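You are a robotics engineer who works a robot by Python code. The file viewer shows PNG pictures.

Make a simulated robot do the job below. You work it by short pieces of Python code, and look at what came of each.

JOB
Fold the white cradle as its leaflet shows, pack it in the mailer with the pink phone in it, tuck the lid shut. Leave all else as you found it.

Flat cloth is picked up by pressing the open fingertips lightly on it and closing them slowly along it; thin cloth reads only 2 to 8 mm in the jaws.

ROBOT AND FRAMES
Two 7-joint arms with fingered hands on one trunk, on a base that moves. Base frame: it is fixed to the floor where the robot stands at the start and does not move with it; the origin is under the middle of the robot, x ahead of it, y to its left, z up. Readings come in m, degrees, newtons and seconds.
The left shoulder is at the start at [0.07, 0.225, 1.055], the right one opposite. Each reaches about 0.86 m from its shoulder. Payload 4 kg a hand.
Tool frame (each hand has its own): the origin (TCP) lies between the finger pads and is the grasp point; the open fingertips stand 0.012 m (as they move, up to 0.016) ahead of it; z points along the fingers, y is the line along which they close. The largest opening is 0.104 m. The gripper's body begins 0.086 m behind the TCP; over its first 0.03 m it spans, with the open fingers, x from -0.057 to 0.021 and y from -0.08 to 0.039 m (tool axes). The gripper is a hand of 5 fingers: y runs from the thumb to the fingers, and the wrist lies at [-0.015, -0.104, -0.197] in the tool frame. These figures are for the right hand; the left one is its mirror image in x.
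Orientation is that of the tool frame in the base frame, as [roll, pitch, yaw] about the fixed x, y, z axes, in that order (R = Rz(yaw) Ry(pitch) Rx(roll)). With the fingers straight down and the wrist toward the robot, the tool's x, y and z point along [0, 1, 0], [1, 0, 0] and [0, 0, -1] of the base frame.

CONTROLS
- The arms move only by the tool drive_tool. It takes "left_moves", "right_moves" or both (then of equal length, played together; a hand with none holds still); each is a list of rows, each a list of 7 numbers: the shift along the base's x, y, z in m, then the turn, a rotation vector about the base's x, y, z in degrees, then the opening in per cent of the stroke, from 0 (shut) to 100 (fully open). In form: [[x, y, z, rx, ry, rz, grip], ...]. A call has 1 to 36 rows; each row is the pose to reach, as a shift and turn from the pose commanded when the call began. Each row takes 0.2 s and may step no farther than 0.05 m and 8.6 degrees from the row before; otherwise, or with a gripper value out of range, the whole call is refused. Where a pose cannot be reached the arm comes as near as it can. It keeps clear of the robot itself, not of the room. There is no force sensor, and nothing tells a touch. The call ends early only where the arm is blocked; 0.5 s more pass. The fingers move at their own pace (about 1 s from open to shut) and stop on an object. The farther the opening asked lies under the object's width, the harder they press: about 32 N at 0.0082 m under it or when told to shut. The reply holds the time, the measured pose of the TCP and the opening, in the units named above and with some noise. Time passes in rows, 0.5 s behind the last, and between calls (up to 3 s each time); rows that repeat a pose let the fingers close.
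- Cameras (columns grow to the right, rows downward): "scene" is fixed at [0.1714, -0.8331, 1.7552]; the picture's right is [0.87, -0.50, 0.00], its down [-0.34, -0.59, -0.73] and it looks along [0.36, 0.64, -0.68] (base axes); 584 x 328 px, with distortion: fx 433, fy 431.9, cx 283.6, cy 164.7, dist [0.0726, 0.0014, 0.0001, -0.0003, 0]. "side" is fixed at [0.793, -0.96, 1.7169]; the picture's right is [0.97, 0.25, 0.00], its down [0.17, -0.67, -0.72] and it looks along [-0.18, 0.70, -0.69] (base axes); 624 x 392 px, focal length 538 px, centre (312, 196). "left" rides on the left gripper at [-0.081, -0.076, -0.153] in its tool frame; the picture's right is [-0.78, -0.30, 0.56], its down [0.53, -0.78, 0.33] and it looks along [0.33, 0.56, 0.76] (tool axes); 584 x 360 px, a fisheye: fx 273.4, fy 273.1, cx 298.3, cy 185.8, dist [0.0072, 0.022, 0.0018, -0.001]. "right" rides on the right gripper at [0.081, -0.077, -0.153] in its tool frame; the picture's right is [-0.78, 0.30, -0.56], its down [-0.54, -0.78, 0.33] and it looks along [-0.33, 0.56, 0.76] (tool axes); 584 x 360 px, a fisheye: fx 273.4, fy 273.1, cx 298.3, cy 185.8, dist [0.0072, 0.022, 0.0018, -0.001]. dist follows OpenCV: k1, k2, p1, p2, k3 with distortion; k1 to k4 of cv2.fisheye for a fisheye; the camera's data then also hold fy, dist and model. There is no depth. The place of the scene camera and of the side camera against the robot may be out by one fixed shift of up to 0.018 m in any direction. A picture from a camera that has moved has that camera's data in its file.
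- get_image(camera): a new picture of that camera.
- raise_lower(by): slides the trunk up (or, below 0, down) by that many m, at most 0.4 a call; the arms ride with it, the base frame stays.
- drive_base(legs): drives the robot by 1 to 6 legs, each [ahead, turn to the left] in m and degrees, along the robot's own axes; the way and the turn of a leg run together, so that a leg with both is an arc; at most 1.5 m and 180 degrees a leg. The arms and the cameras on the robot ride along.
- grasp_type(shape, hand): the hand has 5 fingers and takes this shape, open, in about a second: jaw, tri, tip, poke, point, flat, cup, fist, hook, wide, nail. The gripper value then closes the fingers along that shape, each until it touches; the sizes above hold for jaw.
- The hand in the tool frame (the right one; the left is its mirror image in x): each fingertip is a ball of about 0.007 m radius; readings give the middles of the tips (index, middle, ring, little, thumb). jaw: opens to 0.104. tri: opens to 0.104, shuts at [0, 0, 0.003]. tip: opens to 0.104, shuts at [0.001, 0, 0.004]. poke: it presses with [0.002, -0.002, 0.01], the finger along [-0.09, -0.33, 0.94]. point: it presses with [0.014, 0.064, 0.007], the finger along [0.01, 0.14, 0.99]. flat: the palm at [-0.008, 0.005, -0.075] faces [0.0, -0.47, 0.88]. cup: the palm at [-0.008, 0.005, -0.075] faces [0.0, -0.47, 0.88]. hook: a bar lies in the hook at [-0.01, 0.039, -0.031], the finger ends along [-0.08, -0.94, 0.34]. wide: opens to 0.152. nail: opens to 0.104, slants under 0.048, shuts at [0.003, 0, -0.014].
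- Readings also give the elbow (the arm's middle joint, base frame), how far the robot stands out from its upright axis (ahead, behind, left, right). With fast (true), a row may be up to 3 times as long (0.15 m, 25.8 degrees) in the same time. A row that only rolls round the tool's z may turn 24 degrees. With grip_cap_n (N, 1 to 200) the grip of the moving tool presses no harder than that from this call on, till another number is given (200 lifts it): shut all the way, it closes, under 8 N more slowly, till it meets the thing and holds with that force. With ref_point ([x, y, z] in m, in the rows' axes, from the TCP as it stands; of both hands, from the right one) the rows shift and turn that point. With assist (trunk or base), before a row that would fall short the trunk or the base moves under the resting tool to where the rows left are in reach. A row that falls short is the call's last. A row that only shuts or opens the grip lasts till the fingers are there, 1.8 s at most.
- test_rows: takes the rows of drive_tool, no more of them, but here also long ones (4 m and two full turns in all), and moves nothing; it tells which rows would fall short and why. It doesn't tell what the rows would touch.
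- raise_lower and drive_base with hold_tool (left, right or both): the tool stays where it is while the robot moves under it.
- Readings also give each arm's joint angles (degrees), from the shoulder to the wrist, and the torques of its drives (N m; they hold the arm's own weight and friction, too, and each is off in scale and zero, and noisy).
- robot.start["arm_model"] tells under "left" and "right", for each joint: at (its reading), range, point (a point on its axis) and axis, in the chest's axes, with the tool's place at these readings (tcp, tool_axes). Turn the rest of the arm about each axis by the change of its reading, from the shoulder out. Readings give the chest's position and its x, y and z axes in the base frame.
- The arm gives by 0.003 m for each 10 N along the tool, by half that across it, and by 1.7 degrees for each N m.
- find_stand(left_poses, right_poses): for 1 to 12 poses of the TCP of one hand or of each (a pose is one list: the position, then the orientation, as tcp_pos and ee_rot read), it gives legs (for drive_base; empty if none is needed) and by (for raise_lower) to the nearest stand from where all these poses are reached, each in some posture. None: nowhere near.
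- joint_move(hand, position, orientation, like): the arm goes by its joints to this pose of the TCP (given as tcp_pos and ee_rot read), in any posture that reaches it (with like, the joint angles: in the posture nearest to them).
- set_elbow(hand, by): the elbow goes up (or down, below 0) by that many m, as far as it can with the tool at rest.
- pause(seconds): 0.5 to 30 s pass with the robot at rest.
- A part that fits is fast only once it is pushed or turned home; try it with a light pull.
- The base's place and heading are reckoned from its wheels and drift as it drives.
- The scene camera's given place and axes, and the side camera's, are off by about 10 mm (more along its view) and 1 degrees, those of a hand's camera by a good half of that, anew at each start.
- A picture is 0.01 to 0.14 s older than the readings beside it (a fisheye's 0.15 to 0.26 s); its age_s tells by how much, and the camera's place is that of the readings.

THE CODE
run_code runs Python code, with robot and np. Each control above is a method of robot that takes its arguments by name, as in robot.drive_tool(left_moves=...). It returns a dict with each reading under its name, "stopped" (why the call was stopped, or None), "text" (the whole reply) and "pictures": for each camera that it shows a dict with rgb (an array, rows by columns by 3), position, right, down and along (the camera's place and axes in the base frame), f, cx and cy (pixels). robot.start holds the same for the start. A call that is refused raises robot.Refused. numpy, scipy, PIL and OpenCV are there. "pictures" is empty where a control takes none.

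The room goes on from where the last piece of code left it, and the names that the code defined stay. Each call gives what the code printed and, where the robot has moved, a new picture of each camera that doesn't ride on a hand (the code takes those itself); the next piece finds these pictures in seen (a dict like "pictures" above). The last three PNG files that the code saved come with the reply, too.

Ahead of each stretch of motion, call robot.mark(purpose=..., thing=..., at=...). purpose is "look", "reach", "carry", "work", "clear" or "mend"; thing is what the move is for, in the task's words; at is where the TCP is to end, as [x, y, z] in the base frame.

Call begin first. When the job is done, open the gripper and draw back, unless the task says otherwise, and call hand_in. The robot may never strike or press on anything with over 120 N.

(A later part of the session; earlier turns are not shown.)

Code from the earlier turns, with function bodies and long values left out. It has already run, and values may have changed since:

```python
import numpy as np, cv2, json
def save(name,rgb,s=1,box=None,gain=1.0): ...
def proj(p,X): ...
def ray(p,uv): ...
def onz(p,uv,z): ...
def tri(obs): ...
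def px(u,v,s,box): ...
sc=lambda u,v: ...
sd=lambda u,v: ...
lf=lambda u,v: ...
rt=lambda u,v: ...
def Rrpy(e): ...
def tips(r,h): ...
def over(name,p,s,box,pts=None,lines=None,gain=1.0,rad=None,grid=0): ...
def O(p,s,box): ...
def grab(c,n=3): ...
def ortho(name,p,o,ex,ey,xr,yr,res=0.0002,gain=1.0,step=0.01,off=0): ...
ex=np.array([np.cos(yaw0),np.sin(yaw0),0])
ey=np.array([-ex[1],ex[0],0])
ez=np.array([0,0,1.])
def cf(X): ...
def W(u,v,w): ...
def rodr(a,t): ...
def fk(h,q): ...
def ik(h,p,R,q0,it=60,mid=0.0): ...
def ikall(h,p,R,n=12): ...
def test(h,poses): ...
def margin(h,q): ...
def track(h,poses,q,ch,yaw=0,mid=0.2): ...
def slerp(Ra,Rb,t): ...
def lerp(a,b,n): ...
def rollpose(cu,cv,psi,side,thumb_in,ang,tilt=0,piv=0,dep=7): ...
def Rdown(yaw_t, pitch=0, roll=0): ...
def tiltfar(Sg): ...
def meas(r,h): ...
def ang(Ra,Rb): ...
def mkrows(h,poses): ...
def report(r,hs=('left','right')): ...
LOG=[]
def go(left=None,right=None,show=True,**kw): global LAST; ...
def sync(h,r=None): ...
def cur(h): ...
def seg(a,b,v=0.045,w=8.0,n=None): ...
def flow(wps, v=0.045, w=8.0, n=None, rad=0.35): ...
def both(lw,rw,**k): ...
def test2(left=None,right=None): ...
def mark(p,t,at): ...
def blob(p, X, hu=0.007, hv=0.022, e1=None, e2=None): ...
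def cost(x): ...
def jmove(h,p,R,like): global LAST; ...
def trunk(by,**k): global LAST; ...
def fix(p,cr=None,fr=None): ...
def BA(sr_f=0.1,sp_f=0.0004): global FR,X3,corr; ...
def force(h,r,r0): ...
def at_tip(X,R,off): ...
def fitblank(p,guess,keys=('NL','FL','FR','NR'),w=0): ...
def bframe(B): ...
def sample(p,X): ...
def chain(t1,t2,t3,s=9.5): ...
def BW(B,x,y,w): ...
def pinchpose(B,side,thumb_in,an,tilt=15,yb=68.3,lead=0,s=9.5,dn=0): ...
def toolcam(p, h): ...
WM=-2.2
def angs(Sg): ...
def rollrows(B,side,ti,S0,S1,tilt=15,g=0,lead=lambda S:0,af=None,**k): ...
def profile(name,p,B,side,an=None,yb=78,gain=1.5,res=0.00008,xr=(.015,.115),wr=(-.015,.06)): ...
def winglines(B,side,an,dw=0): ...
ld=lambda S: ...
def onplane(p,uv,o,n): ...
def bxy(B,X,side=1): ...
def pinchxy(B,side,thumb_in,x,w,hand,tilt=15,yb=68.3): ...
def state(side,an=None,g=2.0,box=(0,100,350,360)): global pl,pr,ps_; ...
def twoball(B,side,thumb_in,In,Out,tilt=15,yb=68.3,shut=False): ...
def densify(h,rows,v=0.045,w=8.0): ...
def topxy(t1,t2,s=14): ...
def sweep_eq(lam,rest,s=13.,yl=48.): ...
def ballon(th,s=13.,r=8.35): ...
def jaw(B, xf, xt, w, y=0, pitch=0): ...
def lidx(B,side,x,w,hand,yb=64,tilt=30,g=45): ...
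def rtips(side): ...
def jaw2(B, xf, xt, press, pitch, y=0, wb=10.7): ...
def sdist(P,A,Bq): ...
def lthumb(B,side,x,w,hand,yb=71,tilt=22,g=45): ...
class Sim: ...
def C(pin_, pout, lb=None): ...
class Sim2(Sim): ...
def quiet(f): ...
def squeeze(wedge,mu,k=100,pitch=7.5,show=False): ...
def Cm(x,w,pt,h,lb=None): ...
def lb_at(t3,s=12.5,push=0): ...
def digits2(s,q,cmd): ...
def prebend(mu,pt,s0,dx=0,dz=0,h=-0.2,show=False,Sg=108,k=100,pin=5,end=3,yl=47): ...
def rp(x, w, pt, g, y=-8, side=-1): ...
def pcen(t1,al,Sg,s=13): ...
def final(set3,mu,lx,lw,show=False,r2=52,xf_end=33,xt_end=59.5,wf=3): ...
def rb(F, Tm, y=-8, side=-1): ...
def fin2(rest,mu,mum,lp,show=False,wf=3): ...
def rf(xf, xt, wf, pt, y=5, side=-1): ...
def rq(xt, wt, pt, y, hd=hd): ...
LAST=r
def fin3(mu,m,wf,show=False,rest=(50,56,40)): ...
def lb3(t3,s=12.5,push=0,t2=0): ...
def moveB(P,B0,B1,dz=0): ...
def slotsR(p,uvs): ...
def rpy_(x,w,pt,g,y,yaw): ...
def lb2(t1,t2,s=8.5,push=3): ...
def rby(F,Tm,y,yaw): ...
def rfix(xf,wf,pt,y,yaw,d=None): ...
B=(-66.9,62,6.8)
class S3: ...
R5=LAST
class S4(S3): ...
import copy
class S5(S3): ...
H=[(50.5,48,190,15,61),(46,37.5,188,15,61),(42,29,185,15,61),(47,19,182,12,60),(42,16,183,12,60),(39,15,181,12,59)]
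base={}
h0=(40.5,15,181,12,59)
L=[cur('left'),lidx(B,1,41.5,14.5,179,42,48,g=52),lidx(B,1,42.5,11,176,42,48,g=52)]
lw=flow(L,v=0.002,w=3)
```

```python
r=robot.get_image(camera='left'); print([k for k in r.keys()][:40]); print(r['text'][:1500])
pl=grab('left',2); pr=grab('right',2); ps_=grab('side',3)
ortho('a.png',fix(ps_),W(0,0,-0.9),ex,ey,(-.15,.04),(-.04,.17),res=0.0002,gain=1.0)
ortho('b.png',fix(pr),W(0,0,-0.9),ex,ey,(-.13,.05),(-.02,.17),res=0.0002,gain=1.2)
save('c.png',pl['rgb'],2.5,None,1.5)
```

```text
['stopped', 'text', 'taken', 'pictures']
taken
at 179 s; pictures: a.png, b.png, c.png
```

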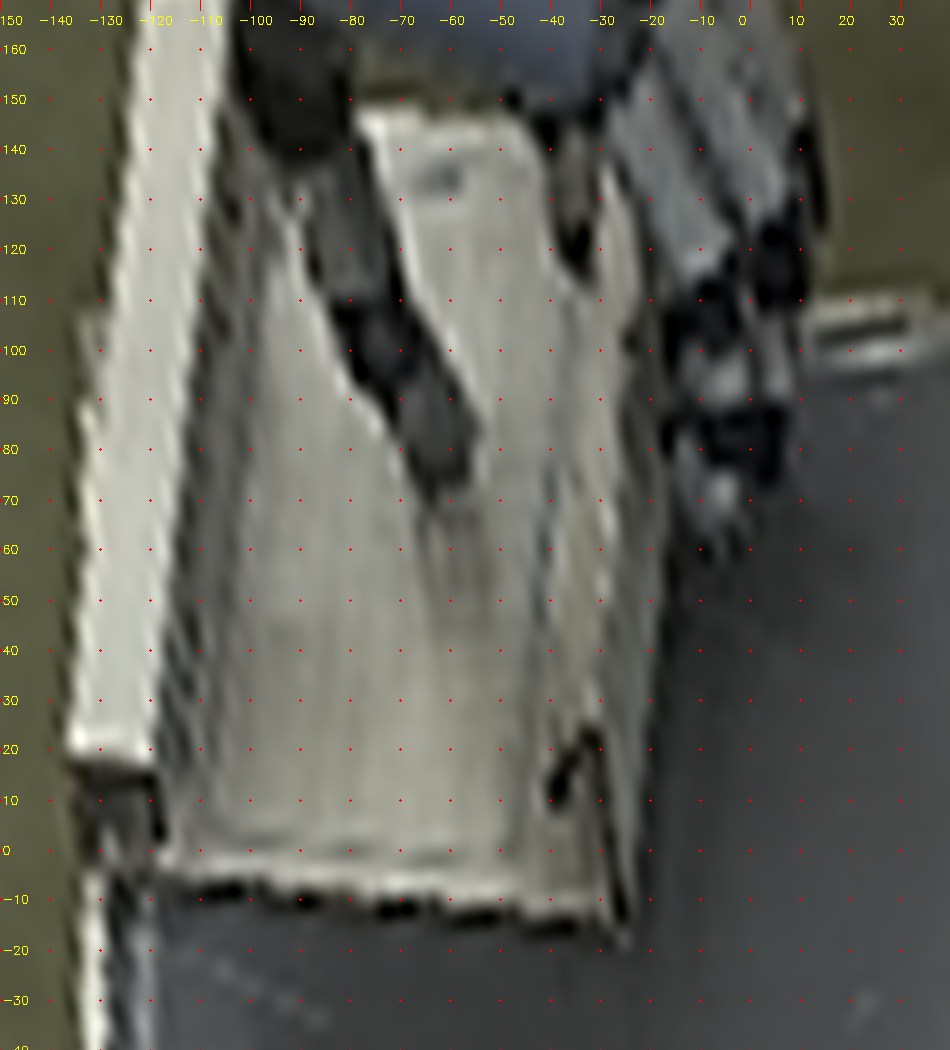

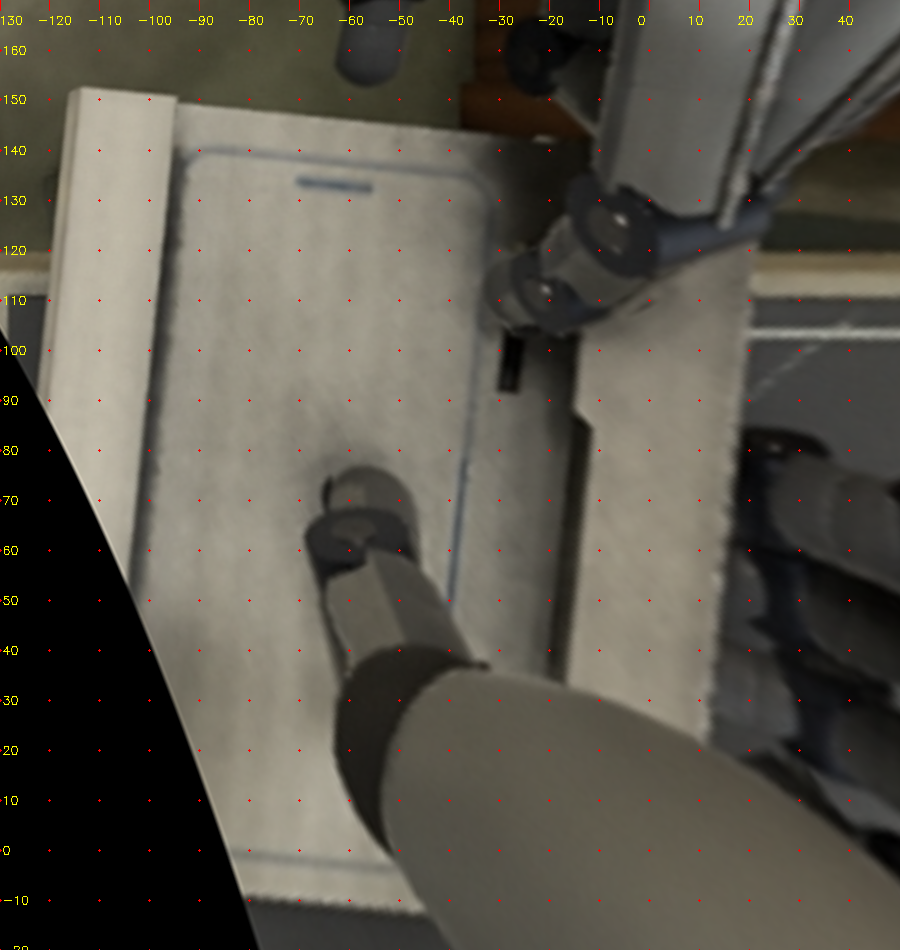

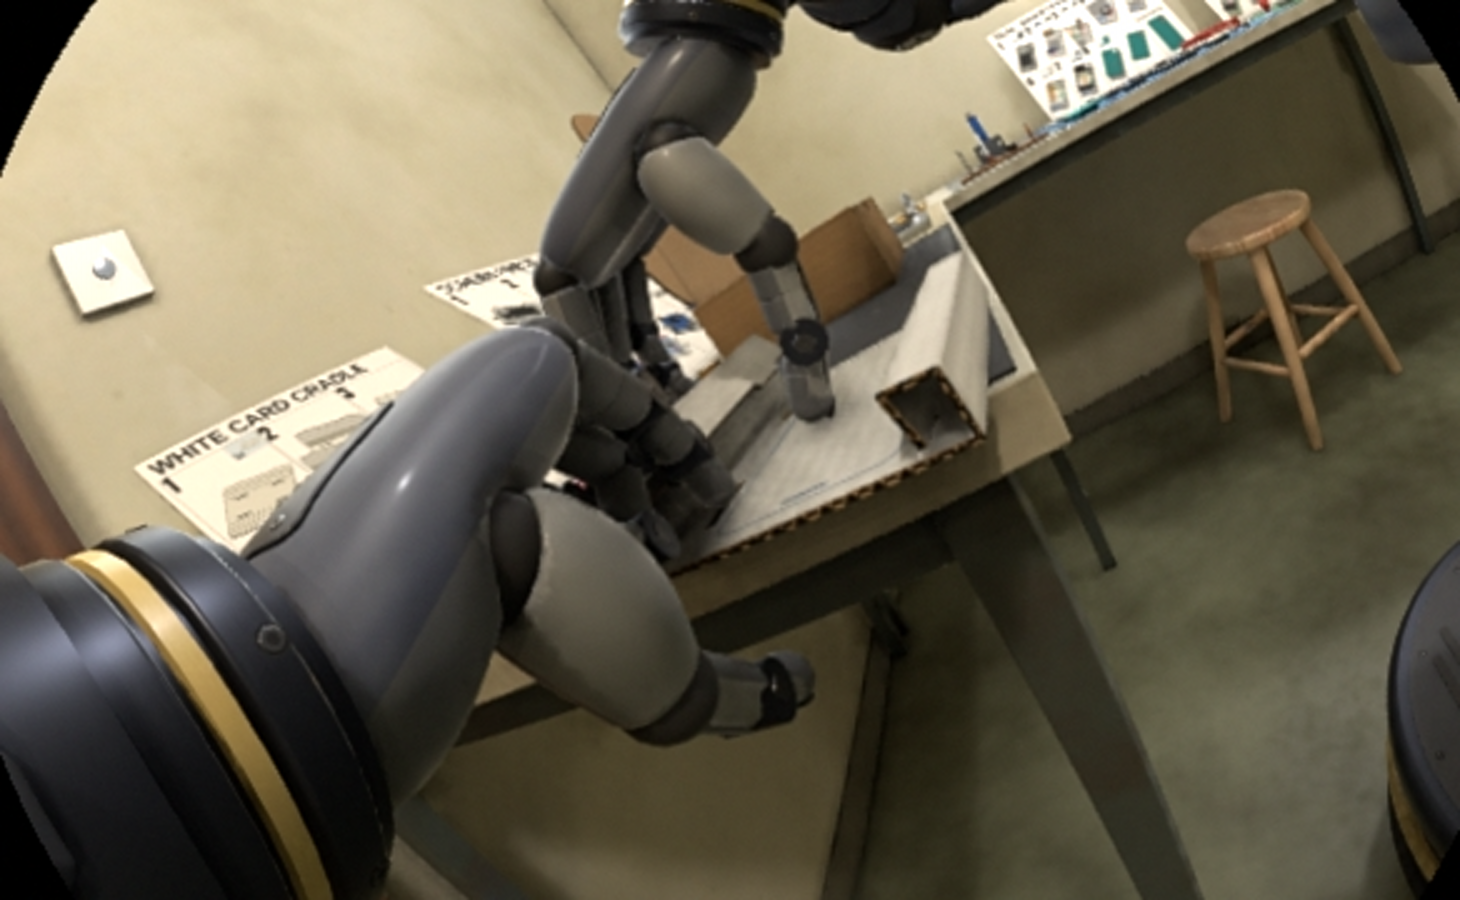

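```python
for i,r in enumerate(LOG):
    if 'clock' not in r: continue
    try:
        Tl=tips(r,'left'); Tr=tips(r,'right')
        print(i,'t%.0f'%r['clock'],'L idx',cf(Tl[0]).round(0),'th',cf(Tl[4]).round(0),'tq',np.round(r['left_joint torques'][:5],0),'| R idx',cf(Tr[0]).round(0),'th',cf(Tr[4]).round(0),'rot',np.round(r['right_ee_rot'],0))
    except Exception as e: print(i,e)
```

```text
.] tq [ 6. 11.  7.  1.  1.] | R idx [-24.  47.   8.] th [-34.  41.  11.] rot [179.  -0. 104.]
16 t54 L idx [-130.  132.   32.] th [-118.  138.   36.] tq [ 7.  7.  6. -1.  1.] | R idx [-24.  51.   7.] th [-43.  43.   9.] rot [179.  -0. 104.]
17 t57 L idx [-104.  132.   40.] th [-97. 138.  31.] tq [ 5.  9.  4.  1. -0.] | R idx [-25.  49.   8.] th [-44.  41.  10.] rot [180.  -0. 104.]
18 t59 L idx [-115.  133.   23.] th [-109.  139.   14.] tq [ 3. 10.  1.  2. -2.] | R idx [-25.  49.   8.] th [-44.  41.  10.] rot [180.  -0. 104.]
19 t61 L idx [-112.  135.   21.] th [-104.  140.   12.] tq [6. 9. 5. 1. 0.] | R idx [-25.  49.   8.] th [-44.  41.   9.] rot [180.  -0. 104.]
20 t63 L idx [-87. 138.  22.] th [-82. 141.  12.] tq [ 6.  9.  4. -1. -0.] | R idx [-26.  48.   9.] th [-44.  41.   9.] rot [180.  -0. 104.]
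21 t64 L idx [-84. 167.  43.] th [-89. 177.   9.] tq [8. 9. 7. 1. 1.] | R idx [-25.  50.   9.] th [-43.  41.   9.] rot [180.  -0. 104.]
22 t68 L idx [-121.  129.   38.] th [-95. 163.  -7.] tq [7. 8. 7. 1. 1.] | R idx [-44.  75.   8.] th [-125.   65.    7.] rot [179.   0. 100.]
23 t71 L idx [-75. 133.  13.] th [-93. 164. -38.] tq [7. 8. 5. 1. 0.] | R idx [-44.  76.   9.] th [-124.   66.    8.] rot [179.   0. 100.]
24 t74 L idx [-74. 134.  12.] th [-94. 164. -38.] tq [7. 8. 5. 1. 0.] | R idx [-66.  76.   9.] th [-102.   68.   10.] rot [179.  -0. 100.]
25 t76 L idx [-72. 139.  36.] th [-91. 170. -13.] tq [9. 7. 7. 1. 1.] | R idx [-65.  77.   9.] th [-104.   67.   10.] rot [179.  -0. 100.]
26 t77 L idx [-72. 132.  15.] th [-92. 163. -34.] tq [9. 8. 7. 1. 1.] | R idx [-63.  77.  10.] th [-104.   69.   14.] rot [-171.   -0.  100.]
27 t79 L idx [-73. 132.  19.] th [-92. 163. -32.] tq [8. 8. 6. 1. 1.] | R idx [-50.  77.   9.] th [-104.   67.   18.] rot [-173.   -0.  100.]
28 t81 L idx [-70. 134.  17.] th [-89. 164. -33.] tq [9. 8. 7. 1. 1.] | R idx [-64.  73.  10.] th [-97.  66.  16.] rot [-174.    0.  100.]
29 t83 L idx [-70. 139.  42.] th [-89. 164. -10.] tq [9. 9. 7. 2. 1.] | R idx [-77.  80.  29.] th [-116.   71.   35.] rot [-172.    0.  100.]
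30 t85 L idx [-56. 100.   6.] th [-70. 141. -42.] tq [ 7.  5.  4.  2. -0.] | R idx [-79.  70.  27.] th [-110.   63.   46.] rot [-150.    0.   98.]
31 t86 L idx [-56.  98.   6.] th [-67. 149. -31.] tq [ 9.  4.  5. -0. -0.] | R idx [-78.  68.  28.] th [-108.   61.   47.] rot [-150.    0.   98.]
32 t90 L idx [-57. 100.   7.] th [-67. 148. -30.] tq [ 9.  5.  5.  0. -0.] | R idx [-122.   69.   12.] th [-132.   63.   18.] rot [-142.   -0.   99.]
33 t94 L idx [-90. 119.  40.] th [-101.  154.   -9.] tq [9. 6. 7. 1. 1.] | R idx [-52.  75.   8.] th [-111.   64.   18.] rot [-172.   -0.   99.]
34 t96 L idx [-86. 129.  44.] th [-98. 161.  -6.] tq [9. 7. 7. 1. 1.] | R idx [-63.  74.   7.] th [-92.  67.  12.] rot [-174.   -0.   98.]
35 t98 L idx [-76. 131.  46.] th [-85. 164.  -5.] tq [9. 7. 7. 1. 1.] | R idx [-2. 88.  9.] th [-88.  77.  11.] rot [-178.   -0.  100.]
36 t99 L idx [-56. 129.  44.] th [-63. 163.  -8.] tq [9. 6. 7. 1. 1.] | R idx [-4. 89.  8.] th [-81.  79.  14.] rot [-176.   -0.  100.]
37 t101 L idx [-56. 130.  43.] th [-63. 163.  -9.] tq [10.  6.  7.  1.  1.] | R idx [-32.  86.  10.] th [-58.  79.  12.] rot [-176.    0.  100.]
38 t104 L idx [ -2. 106.  10.] th [-26. 150. -27.] tq [11.  4.  8.  1.  1.] | R idx [-11.  70.  12.] th [-62.  48.  15.] rot [-177.    0.  113.]
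39 t106 L idx [ 3. 98.  5.] th [-25. 142. -32.] tq [ 7.  3.  4.  1. -0.] | R idx [ 5. 72. 15.] th [-51.  45.  20.] rot [-176.    0.  116.]
40 t111 L idx [-32. 109.  18.] th [-66. 145. -21.] tq [8. 5. 6. 2. 0.] | R idx [ 7. 71.  8.] th [-41.  48.  14.] rot [-175.    0.  116.]
41 t113 L idx [-34. 108.  17.] th [-66. 145. -23.] tq [9. 5. 7. 2. 1.] | R idx [-17.  62.   8.] th [-35.  50.  12.] rot [-173.   -0.  116.]
42 t115 L idx [-47. 108.  27.] th [-68. 152. -14.] tq [7. 5. 7. 1. 1.] | R idx [-16.  62.   7.] th [-37.  50.  12.] rot [-173.   -0.  116.]
43 t117 L idx [-47. 109.  27.] th [-68. 153. -16.] tq [ 4.  5.  4.  0. -0.] | R idx [-15.  62.   9.] th [-39.  46.  13.] rot [-173.    0.  118.]
44 t118 L idx [-47. 108.  26.] th [-68. 151. -17.] tq [ 3.  6.  3. -1. -1.] | R idx [-12.  66.   8.] th [-38.  49.  12.] rot [-174.    0.  118.]
45 t119 L idx [-48. 112.  28.] th [-67. 150. -10.] tq [8. 6. 6. 1. 0.] | R idx [-11.  64.  10.] th [-38.  46.  14.] rot [-174.    0.  118.]
46 t121 L idx [-47. 110.  24.] th [-68. 153. -18.] tq [ 3.  5.  3. -1. -1.] | R idx [-11.  65.   9.] th [-40.  46.  12.] rot [-174.    0.  118.]
47 t123 L idx [-44. 109.  27.] th [-66. 152. -16.] tq [ 3.  5.  1. -0. -1.] | R idx [-13.  63.   8.] th [-37.  47.  12.] rot [-173.   -0.  118.]
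48 t124 L idx [-45. 111.  24.] th [-66. 153. -18.] tq [ 3.  5.  2.  1. -1.] | R idx [-14.  63.   8.] th [-37.  48.  13.] rot [-173.   -0.  118.]
49 t125 L idx [-45. 111.  24.] th [-65. 153. -17.] tq [ 1.  4.  1.  0. -1.] | R idx [-13.  64.   9.] th [-39.  46.  12.] rot [-174.    0.  118.]
50 t127 L idx [-53. 150.  36.] th [-72. 189.  -9.] tq [7. 6. 7. 1. 1.] | R idx [-12.  65.   9.] th [-39.  48.  13.] rot [-174.    0.  118.]
51 t129 L idx [ 39. 144.  38.] th [ 43. 172. -18.] tq [14.  6.  6.  1.  1.] | R idx [-83.  58.  10.] th [-111.   51.   13.] rot [-173.    0.  100.]
52 t130 L idx [ 39. 144.  38.] th [ 43. 172. -18.] tq [14.  6.  6.  1.  1.] | R idx [-84.  59.  10.] th [-111.   50.   13.] rot [-173.    0.  105.]
53 t132 L idx [ 40. 144.  37.] th [ 43. 172. -18.] tq [14.  6.  6.  1.  1.] | R idx [68. 88. 19.] th [28. 80. 16.] rot [174.   0.  99.]
54 t135 L idx [ 42. 114.  29.] th [ 50. 137. -16.] tq [14.  6.  6.  2.  1.] | R idx [66. 80. 16.] th [29. 74. 10.] rot [170.  -0.  98.]
55 t138 L idx [ 12. 114.  30.] th [ 49. 137.   4.] tq [17.  5.  9.  4.  3.] | R idx [70. 80. 12.] th [27. 73. 11.] rot [176.  -1.  97.]
56 t140 L idx [  5. 113.  28.] th [ 43. 136.   9.] tq [13.  7.  7.  2.  2.] | R idx [44. 78.  4.] th [34. 72. 10.] rot [177.  -0.  98.]
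57 t144 L idx [-23. 140.  35.] th [-11. 199. -12.] tq [10.  6.  7.  1.  1.] | R idx [39. 77. 12.] th [27. 72. 11.] rot [145.   0.  99.]
58 t146 L idx [-23. 140.  35.] th [-11. 199. -12.] tq [10.  5.  7.  1.  1.] | R idx [34. 78. 13.] th [24. 71. 10.] rot [133.  -0.  99.]
59 t149 L idx [-76.  85.   3.] th [-70. 167. -51.] tq [6. 3. 5. 1. 0.] | R idx [54. 82.  9.] th [ 8. 73. 14.] rot [-176.    0.   98.]
60 t153 L idx [-79.  85.   4.] th [-71. 167. -46.] tq [ 4.  5.  2. -2. -2.] | R idx [10. 80. 12.] th [-38.  73.  15.] rot [-178.    0.   97.]
61 t155 L idx [ 13. 107.  38.] th [ 23. 132. -14.] tq [14.  6.  7.  1.  1.] | R idx [57. 82.  9.] th [-39.  75.   8.] rot [179.  -0.  96.]
62 t159 L idx [-49. 115.  51.] th [ -6. 134.  35.] tq [10.  7.  5.  2.  0.] | R idx [25. 81. 12.] th [-26.  79.  10.] rot [175.  -1.  96.]
63 t163 L idx [-91.  83.   4.] th [-93. 168. -49.] tq [ 4.  5.  4.  0. -0.] | R idx [ 8. 86.  8.] th [-25.  79.  10.] rot [177.  -0. 100.]
64 t165 L idx [-91.  84.   5.] th [-91. 166. -47.] tq [ 3.  7.  1. -1. -2.] | R idx [-2. 84.  9.] th [-46.  71.  13.] rot [-178.   -0.  104.]
65 t167 L idx [-92.  82.   4.] th [-92. 164. -47.] tq [ 2.  8.  1. -2. -2.] | R idx [-9. 81. 13.] th [-52.  68.  10.] rot [175.  -0. 105.]
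66 t169 L idx [-24. 112.  47.] th [-22. 164.   2.] tq [11.  7.  7.  1.  1.] | R idx [-8. 80. 11.] th [-52.  68.   9.] rot [175.  -0. 104.]
67 t172 L idx [-30. 108.  35.] th [-32. 162. -14.] tq [ 5.  5.  3.  1. -1.] | R idx [-8. 80. 12.] th [-50.  68.   9.] rot [175.  -0. 105.]
68 t174 L idx [-30. 107.  36.] th [-34. 160. -15.] tq [ 1.  5. -1. -1. -3.] | R idx [-9. 82. 13.] th [-56.  68.  10.] rot [175.  -0. 104.]
69 t175 L idx [-34. 108.  34.] th [-38. 159. -16.] tq [-0.  7. -3. -2. -4.] | R idx [-11.  81.  13.] th [-54.  69.  10.] rot [175.  -0. 104.]
70 t176 L idx [-43. 105.  31.] th [-44. 156. -17.] tq [ 2.  8. -1. -5. -4.] | R idx [-14.  81.  13.] th [-56.  69.   9.] rot [175.  -0. 104.]
71 t178 L idx [-42. 107.  31.] th [-47. 157. -19.] tq [-1.  8. -3. -7. -5.] | R idx [-13.  82.  14.] th [-58.  70.  10.] rot [175.  -0. 104.]
at 179 s; pictures: none, as the robot has not moved
```

```python
B=(-69.4,68.5,-5.7); o,a_,b_=bframe(B)
c=cur('left'); print('left cmd',bxy(B,c[0]+c[1]@np.array([0,.0075+.00052*c[2],.0033])))
L=[c,lidx(B,1,10,44,182,44,52,g=62) if False else lidx(B,1,10,16,182,44,52,g=62),lidx(B,1,-17,16,190,32,58,g=76)]
lw=flow(L,v=0.012,w=5)+flow([L[-1],lidx(B,1,-18,-3,190,28,59,g=78)],v=0.008)
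c=cur('right'); print('right cmd',bxy(B,c[0]))
Rr=[c,rb((22,15),(68,13),-1,1),rb((35,20),(79,14),-6,1),rb((49,25),(86,24),-8,1)]
rw=[c]*(len(lw)-1)+flow(Rr,v=0.008,w=5)
print(len(lw),len(rw)); print(test2(lw+[lw[-1]]*(len(rw)-len(lw)),rw))
for (p,R,g) in lw:
    print(bxy(B,p+R@np.array([0,(.0075+.00052*g),.003])),bxy(B,p+R@np.array([0,-(.0075+.00052*g),.003])),'dip',bxy(B,p+R@np.array([.017,.008,-.033])),'little dip',bxy(B,p+R@np.array([.045,.012,-.045])))
# reach of the later roll
print(test2([lw[-1]]*3,[rw[-1],rp(66,24,10,0,-8,1),rp(68,18,52,0,-8,1)]) if False else robot.test_rows(right_moves=mkrows('right',[rw[-1],rp(66,24,10,0,-8,1),rp(67,21,30,0,-8,1),rp(68,18,55,0,-8,1)]))['text'])
```

```text
left cmd [35.5 44.  11. ]
right cmd [33.8  7.   8.2]
10 17
17 rows: every row is in reach
True
[31.4 44.1 12.2] [ 19.4  95.9 -34.6] dip [40.5 90.9 20.2] little dip [ 67.7 100.9  30.4]
[22.9 44.  14. ] [ 16.  100.5 -34. ] dip [35.  91.1 22.4] little dip [62.5 98.8 33.8]
[13.9 43.9 15.6] [ 12.8 104.8 -33.2] dip [29.1 91.2 24.7] little dip [56.6 96.6 37.1]
[ 2.7 40.9 16.4] [  6.2 108.1 -32.9] dip [18.9 89.5 26.6] little dip [46.  93.4 40.7]
[-10.4  35.1  16.4] [ -3.5 110.6 -33. ] dip [ 5.  86.1 28.2] little dip [31.  89.4 44.2]
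[-17.   32.2  16.3] [ -8.4 111.9 -32.8] dip [-2.  84.3 28.9] little dip [23.4 87.3 45.9]
[-17.2  31.5  13.1] [ -8.6 111.7 -35.9] dip [-2.2 83.8 25.8] little dip [23.2 86.7 42.8]
[-17.5  30.2   6.8] [ -8.9 111.2 -42.2] dip [-2.5 82.7 19.6] little dip [22.9 85.5 36.6]
[-17.9  28.8   0.4] [ -9.3 110.8 -48.4] dip [-2.9 81.6 13.4] little dip [22.5 84.4 30.4]
[-18.   28.2  -2.7] [ -9.4 110.5 -51.5] dip [-3.1 81.  10.3] little dip [22.4 83.8 27.3]
every row is in reach
right fingertips at the last pose, as now bent (base frame): [[0.568, 0.155, 0.841], [0.567, 0.138, 0.839], [0.564, 0.121, 0.841], [0.555, 0.107, 0.85], [0.538, 0.151, 0.798]]
at 179 s; pictures: scene, side
```

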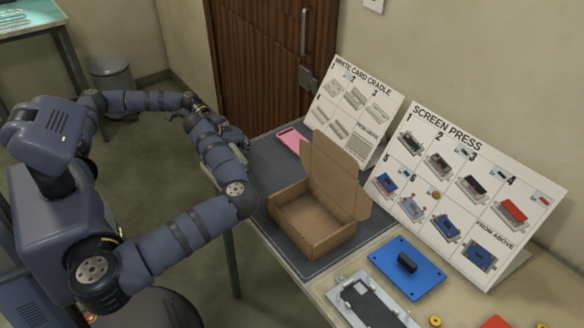

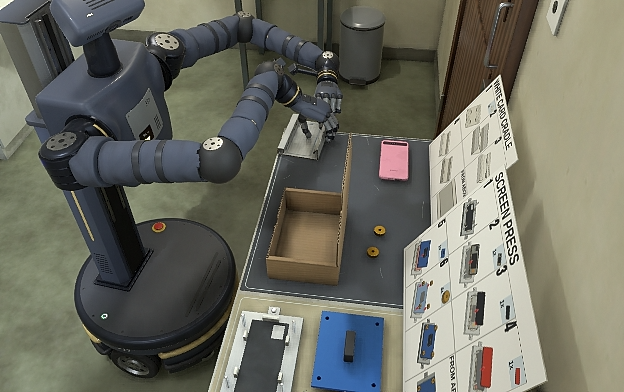

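```python
mark('mend','white cradle',rw[-1][0])
go(left=lw,right=rw)
R6=LAST
rtips(1); state(1,(57,5,74))
over('a.png',fix(pr),4,(100,100,400,360),lines=winglines(B,1,(57,5,74),0),gain=1.2)
over('c.png',fix(ps_),12,(265,105,365,170),lines=winglines(B,1,(57,5,74),0))
ortho('b.png',fix(pr),W(0,0,-0.9),ex,ey,(-.13,.05),(-.02,.17),res=0.0002,gain=1.2)
```

```text
NOTE ["left joints allow a turn about the tool's z of: [280.0, -50.0]", "right joints allow a turn about the tool's z of: [40.0, -120.0]"]
t 182.8 stopped None chest z 0.9546
left T [-76.5 141.6 -19.4] err [-0.   1.2  7.4] rot err 1.5 gap 0.0792 q [66.8, 73.5, -72.1, 99.7, -28.4, 60.7, 86.8] tq [4.63, 4.78, 1.59, 0.89, -1.89, 0.3, -0.12]
    tips [[-85.5, 99.8, 3.4], [-71.9, 170.1, 19.5], [-56.8, 175.6, 27.5], [-45.7, 178.5, 33.8], [-67.2, 180.0, -47.2]]
right T [-3.4 53.7 25.7] err [-0.4 -0.1  0.2] rot err 0.2 gap 0.0193 q [98.0, -6.1, -86.3, 75.4, 62.2, -88.9, 80.3] tq [17.33, 2.2, 6.57, 0.43, -0.84, 0.05, -0.07]
    tips [[10.6, 58.5, 22.1], [12.8, 40.7, 21.5], [10.4, 23.4, 24.7], [11.7, 10.6, 37.7], [-15.2, 55.1, 25.3]]
right tips [[80.6, -2.0, 24.3], [84.5, -19.5, 23.7], [83.9, -37.0, 26.9], [86.5, -49.5, 39.9], [55.3, -7.9, 27.5]] force [ 0.8 -1.1 -1.4]
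left index [-19.1  29.5   5.6] thumb [ -8.9 111.2 -45. ] [-0.0008, 0.0484, 0.0032] [0.0005, -0.0482, 0.0029]
at 183 s; pictures: scene, side, a.png, c.png, b.png
```

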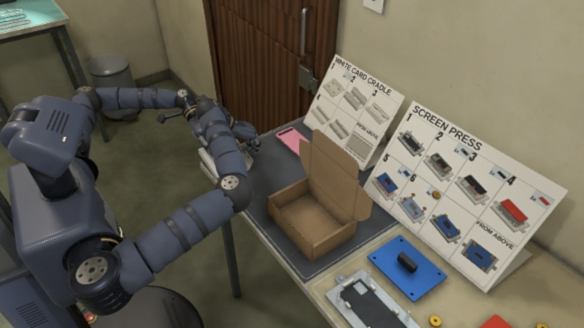

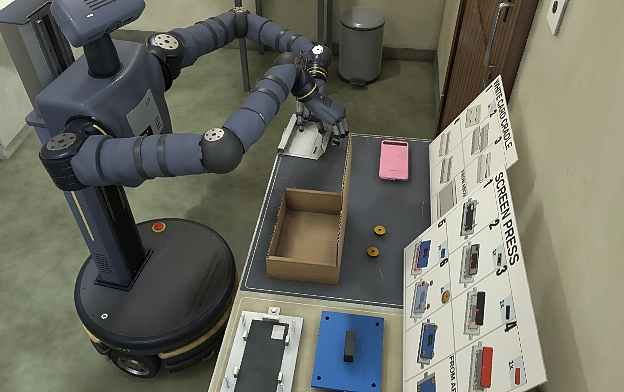

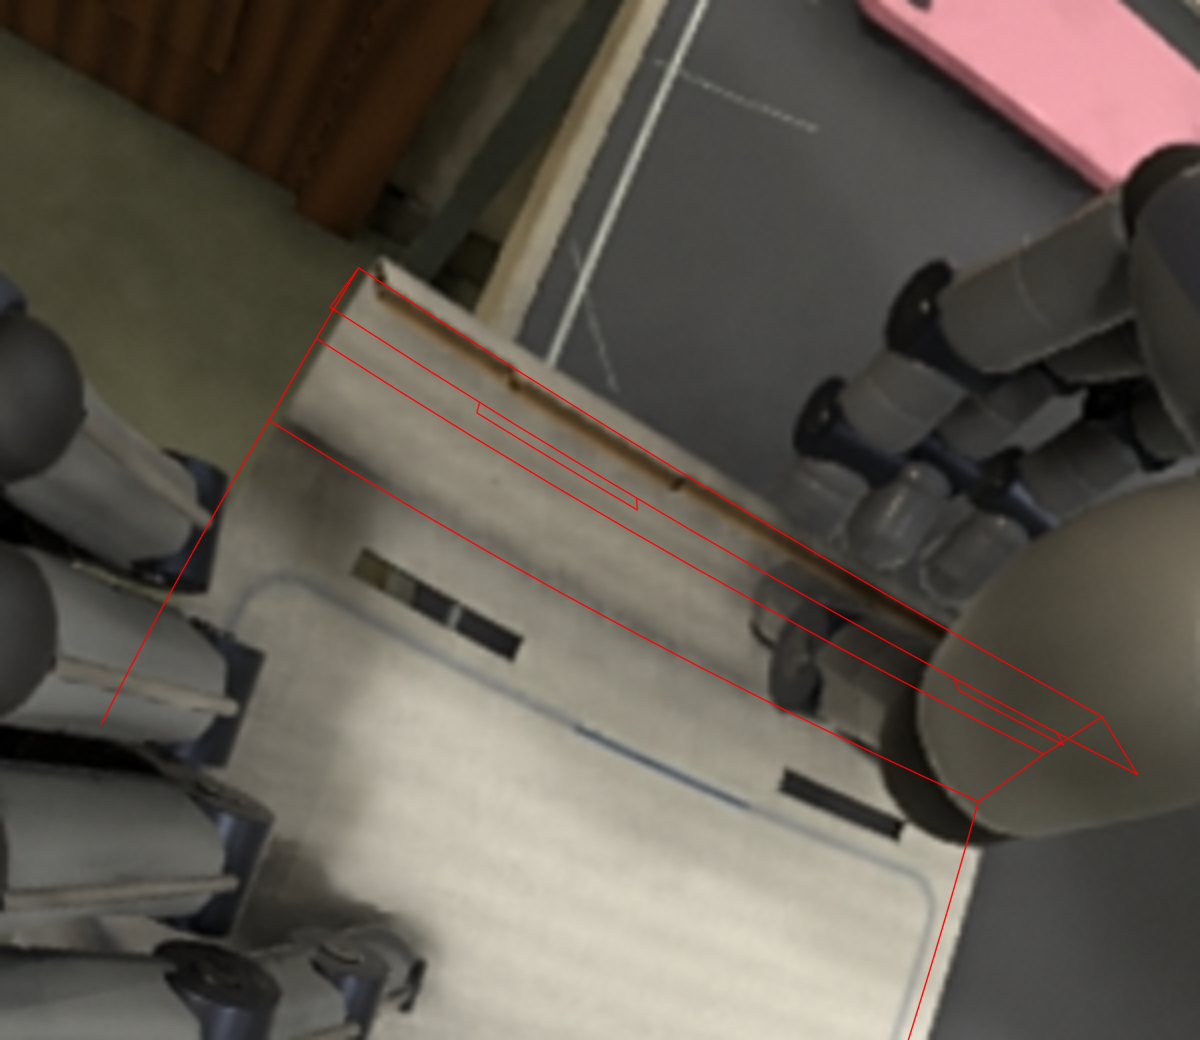

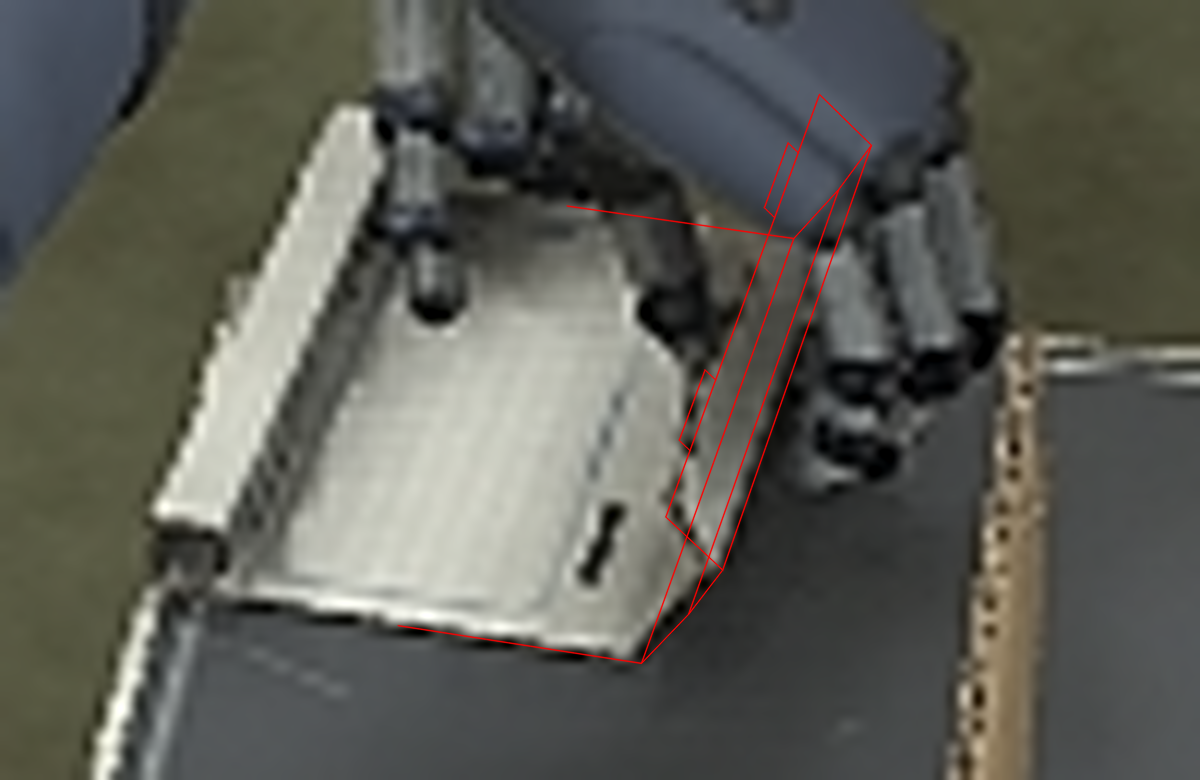

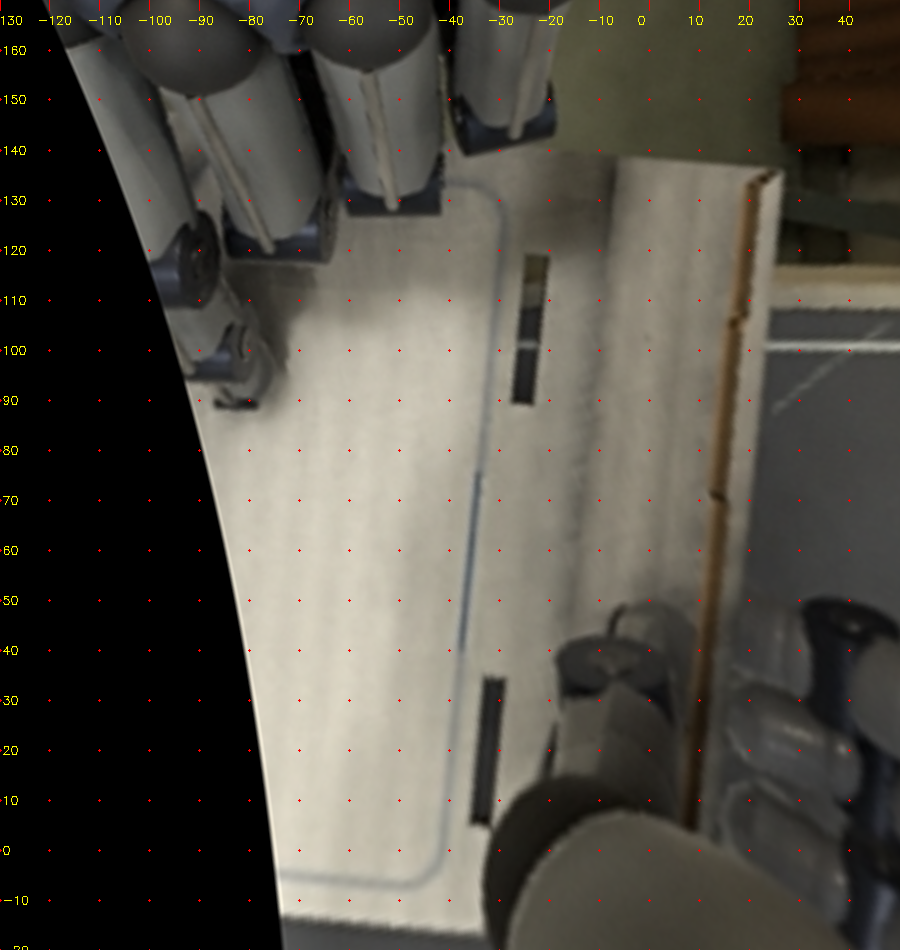

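```python
B=(-67.2,66.3,-5.6); o,a_,b_=bframe(B)
print(LAST['right_fingertips'])
c=cur('right'); m=bxy(B,c[0]+c[1]@np.array([0,0,.0032])); print(m)
y1=m[1]
Rr=[c,rp(67,21,8,8,y1,1),rp(67,21,9,0,y1,1)]
rw=flow(Rr[:2],n=3)+[Rr[2]]*2
mark('work','white cradle',Rr[-1][0])
go(right=rw,grip_cap_n=40)
rtips(1); state(1,(64,3,72)); print(LAST['right_fingertips'])
over('a.png',fix(pr),4,(100,100,400,360),lines=winglines(B,1,(64,3,72),0),gain=1.2)
over('c.png',fix(ps_),12,(265,105,365,170),lines=winglines((B[0]-3.5,B[1]+3,B[2]),1,(64,3,72),0))
```

```text
[[0.0062, 0.0135, 0.0033], [-0.0113, 0.0175, 0.0037], [-0.0288, 0.0168, 0.0004], [-0.0413, 0.019, -0.0127], [0.0002, -0.0119, 0.0007]]
[65.1 -6.1 24.5]
NOTE ["right joints allow a turn about the tool's z of: [40.0, -140.0]"]
t 184.4 stopped None chest z 0.9546
right T [-2.8 54.7 24.4] err [-1.2  0.9  2.4] rot err 0.2 gap 0.0097 q [98.4, -4.9, -90.3, 83.7, 52.5, -88.4, 88.7] tq [16.44, 3.04, 6.7, -0.96, -1.52, 0.08, -0.01]
    tips [[7.7, 59.8, 22.9], [6.8, 42.7, 23.0], [3.7, 26.2, 24.9], [0.3, 11.5, 37.7], [-14.4, 56.1, 19.5]]
right tips [[75.2, 0.8, 25.1], [75.9, -16.3, 25.2], [74.4, -33.0, 27.1], [72.5, -47.9, 39.9], [53.6, -5.0, 21.7]] force [ 5.2 -0.9 -2. ]
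left index [-21.7  31.5   5.7] thumb [-11.5 113.  -43.9] [-0.0008, 0.0478, 0.0041] [0.0005, -0.0482, 0.0029]
[[0.0061, 0.0096, 0.0031], [-0.011, 0.0103, 0.003], [-0.0277, 0.0091, 0.0008], [-0.0426, 0.0092, -0.0122], [0.0003, -0.0123, 0.003]]
at 184 s; pictures: scene, side, b.png, a.png, c.png
```

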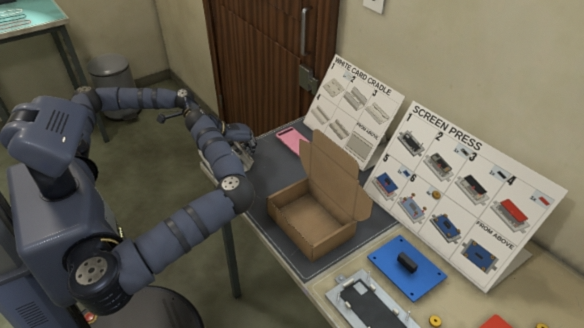

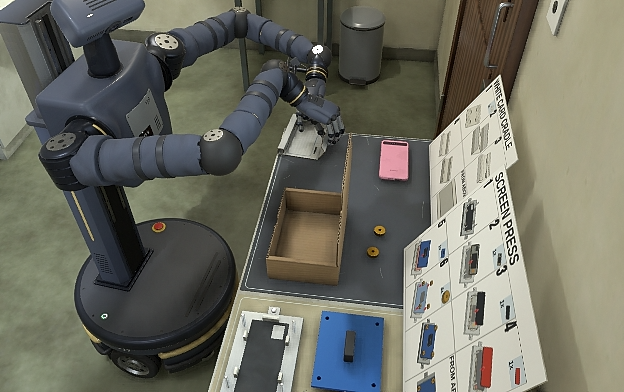

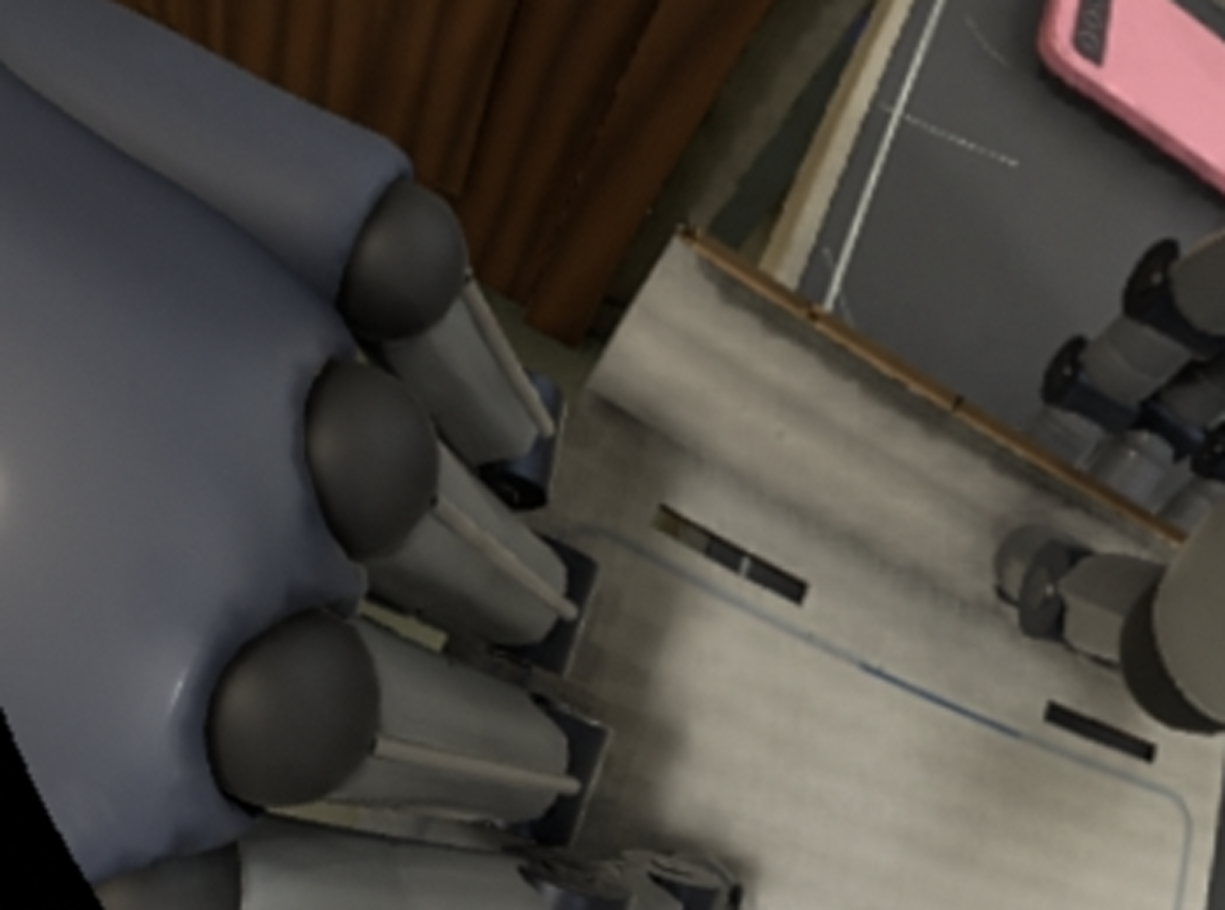

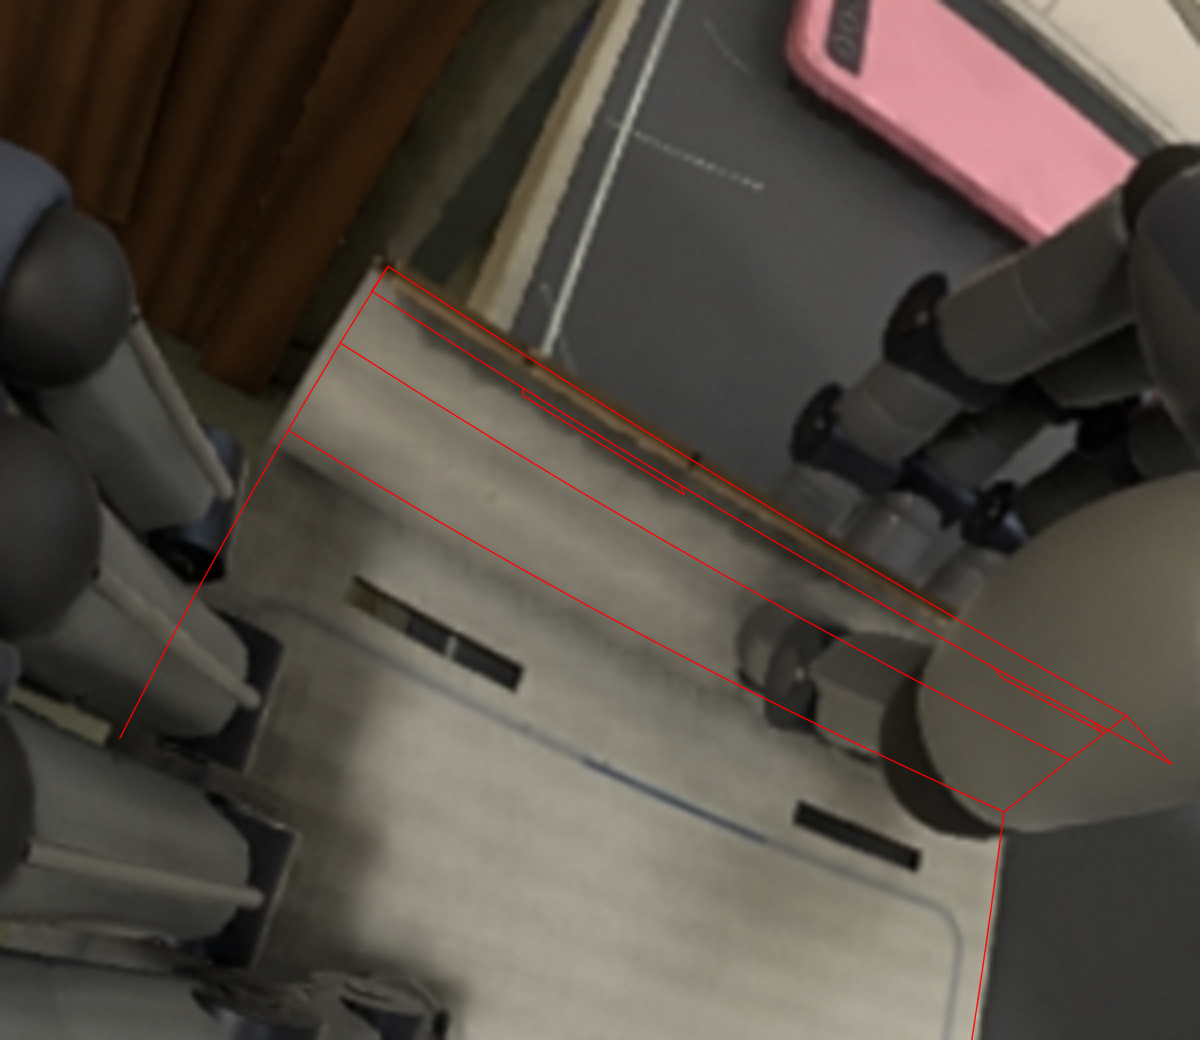

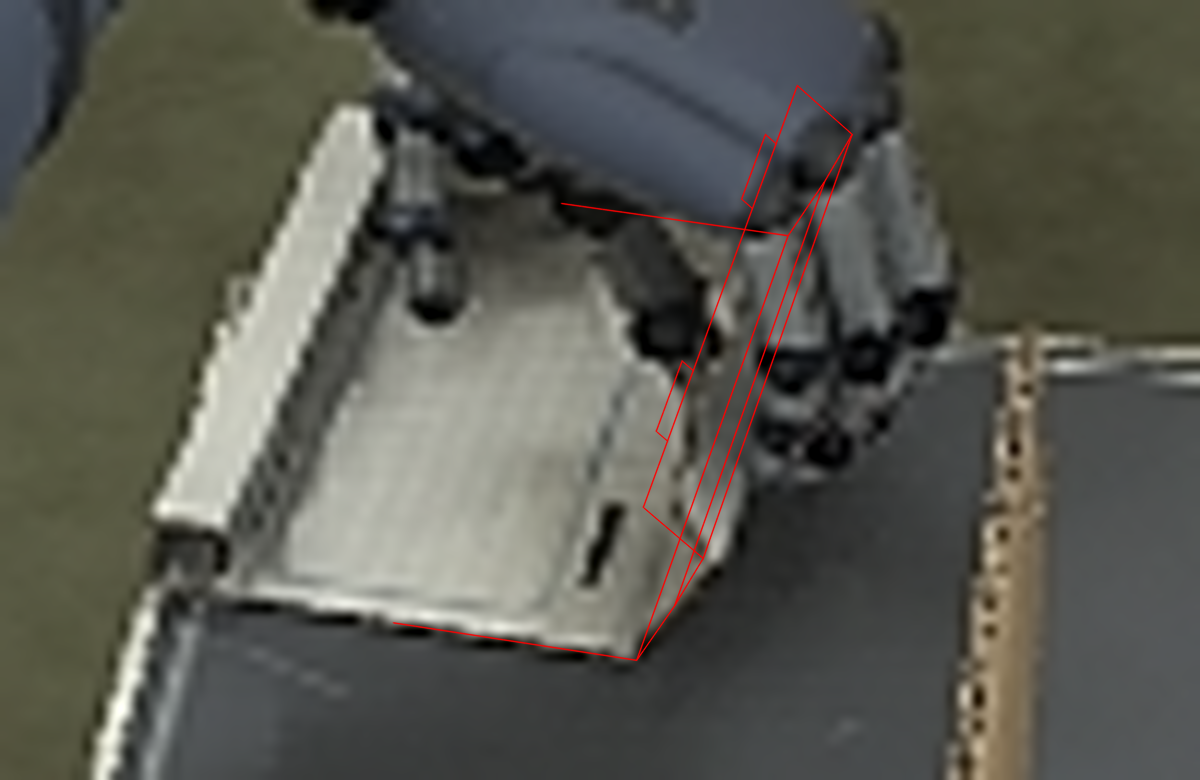

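```python
pl=grab('left',2); pr=grab('right',2); ps_=grab('side',5); pc=grab('scene',5)
save('a.png',pl['rgb'],6,(120,170,330,330),2.0)
s=fix(ps_); Bs=(B[0]-3.5,B[1]+3,B[2])
im=ortho('b.png',s,BW(Bs,0,-78,WM),a_,ez,(.02,.11),(-.015,.06),res=0.0001,gain=1.0,step=.005)
save('c.png',pc['rgb'],14,(195,120,275,185))
```

```text
at 184 s; pictures: a.png, b.png, c.png
```

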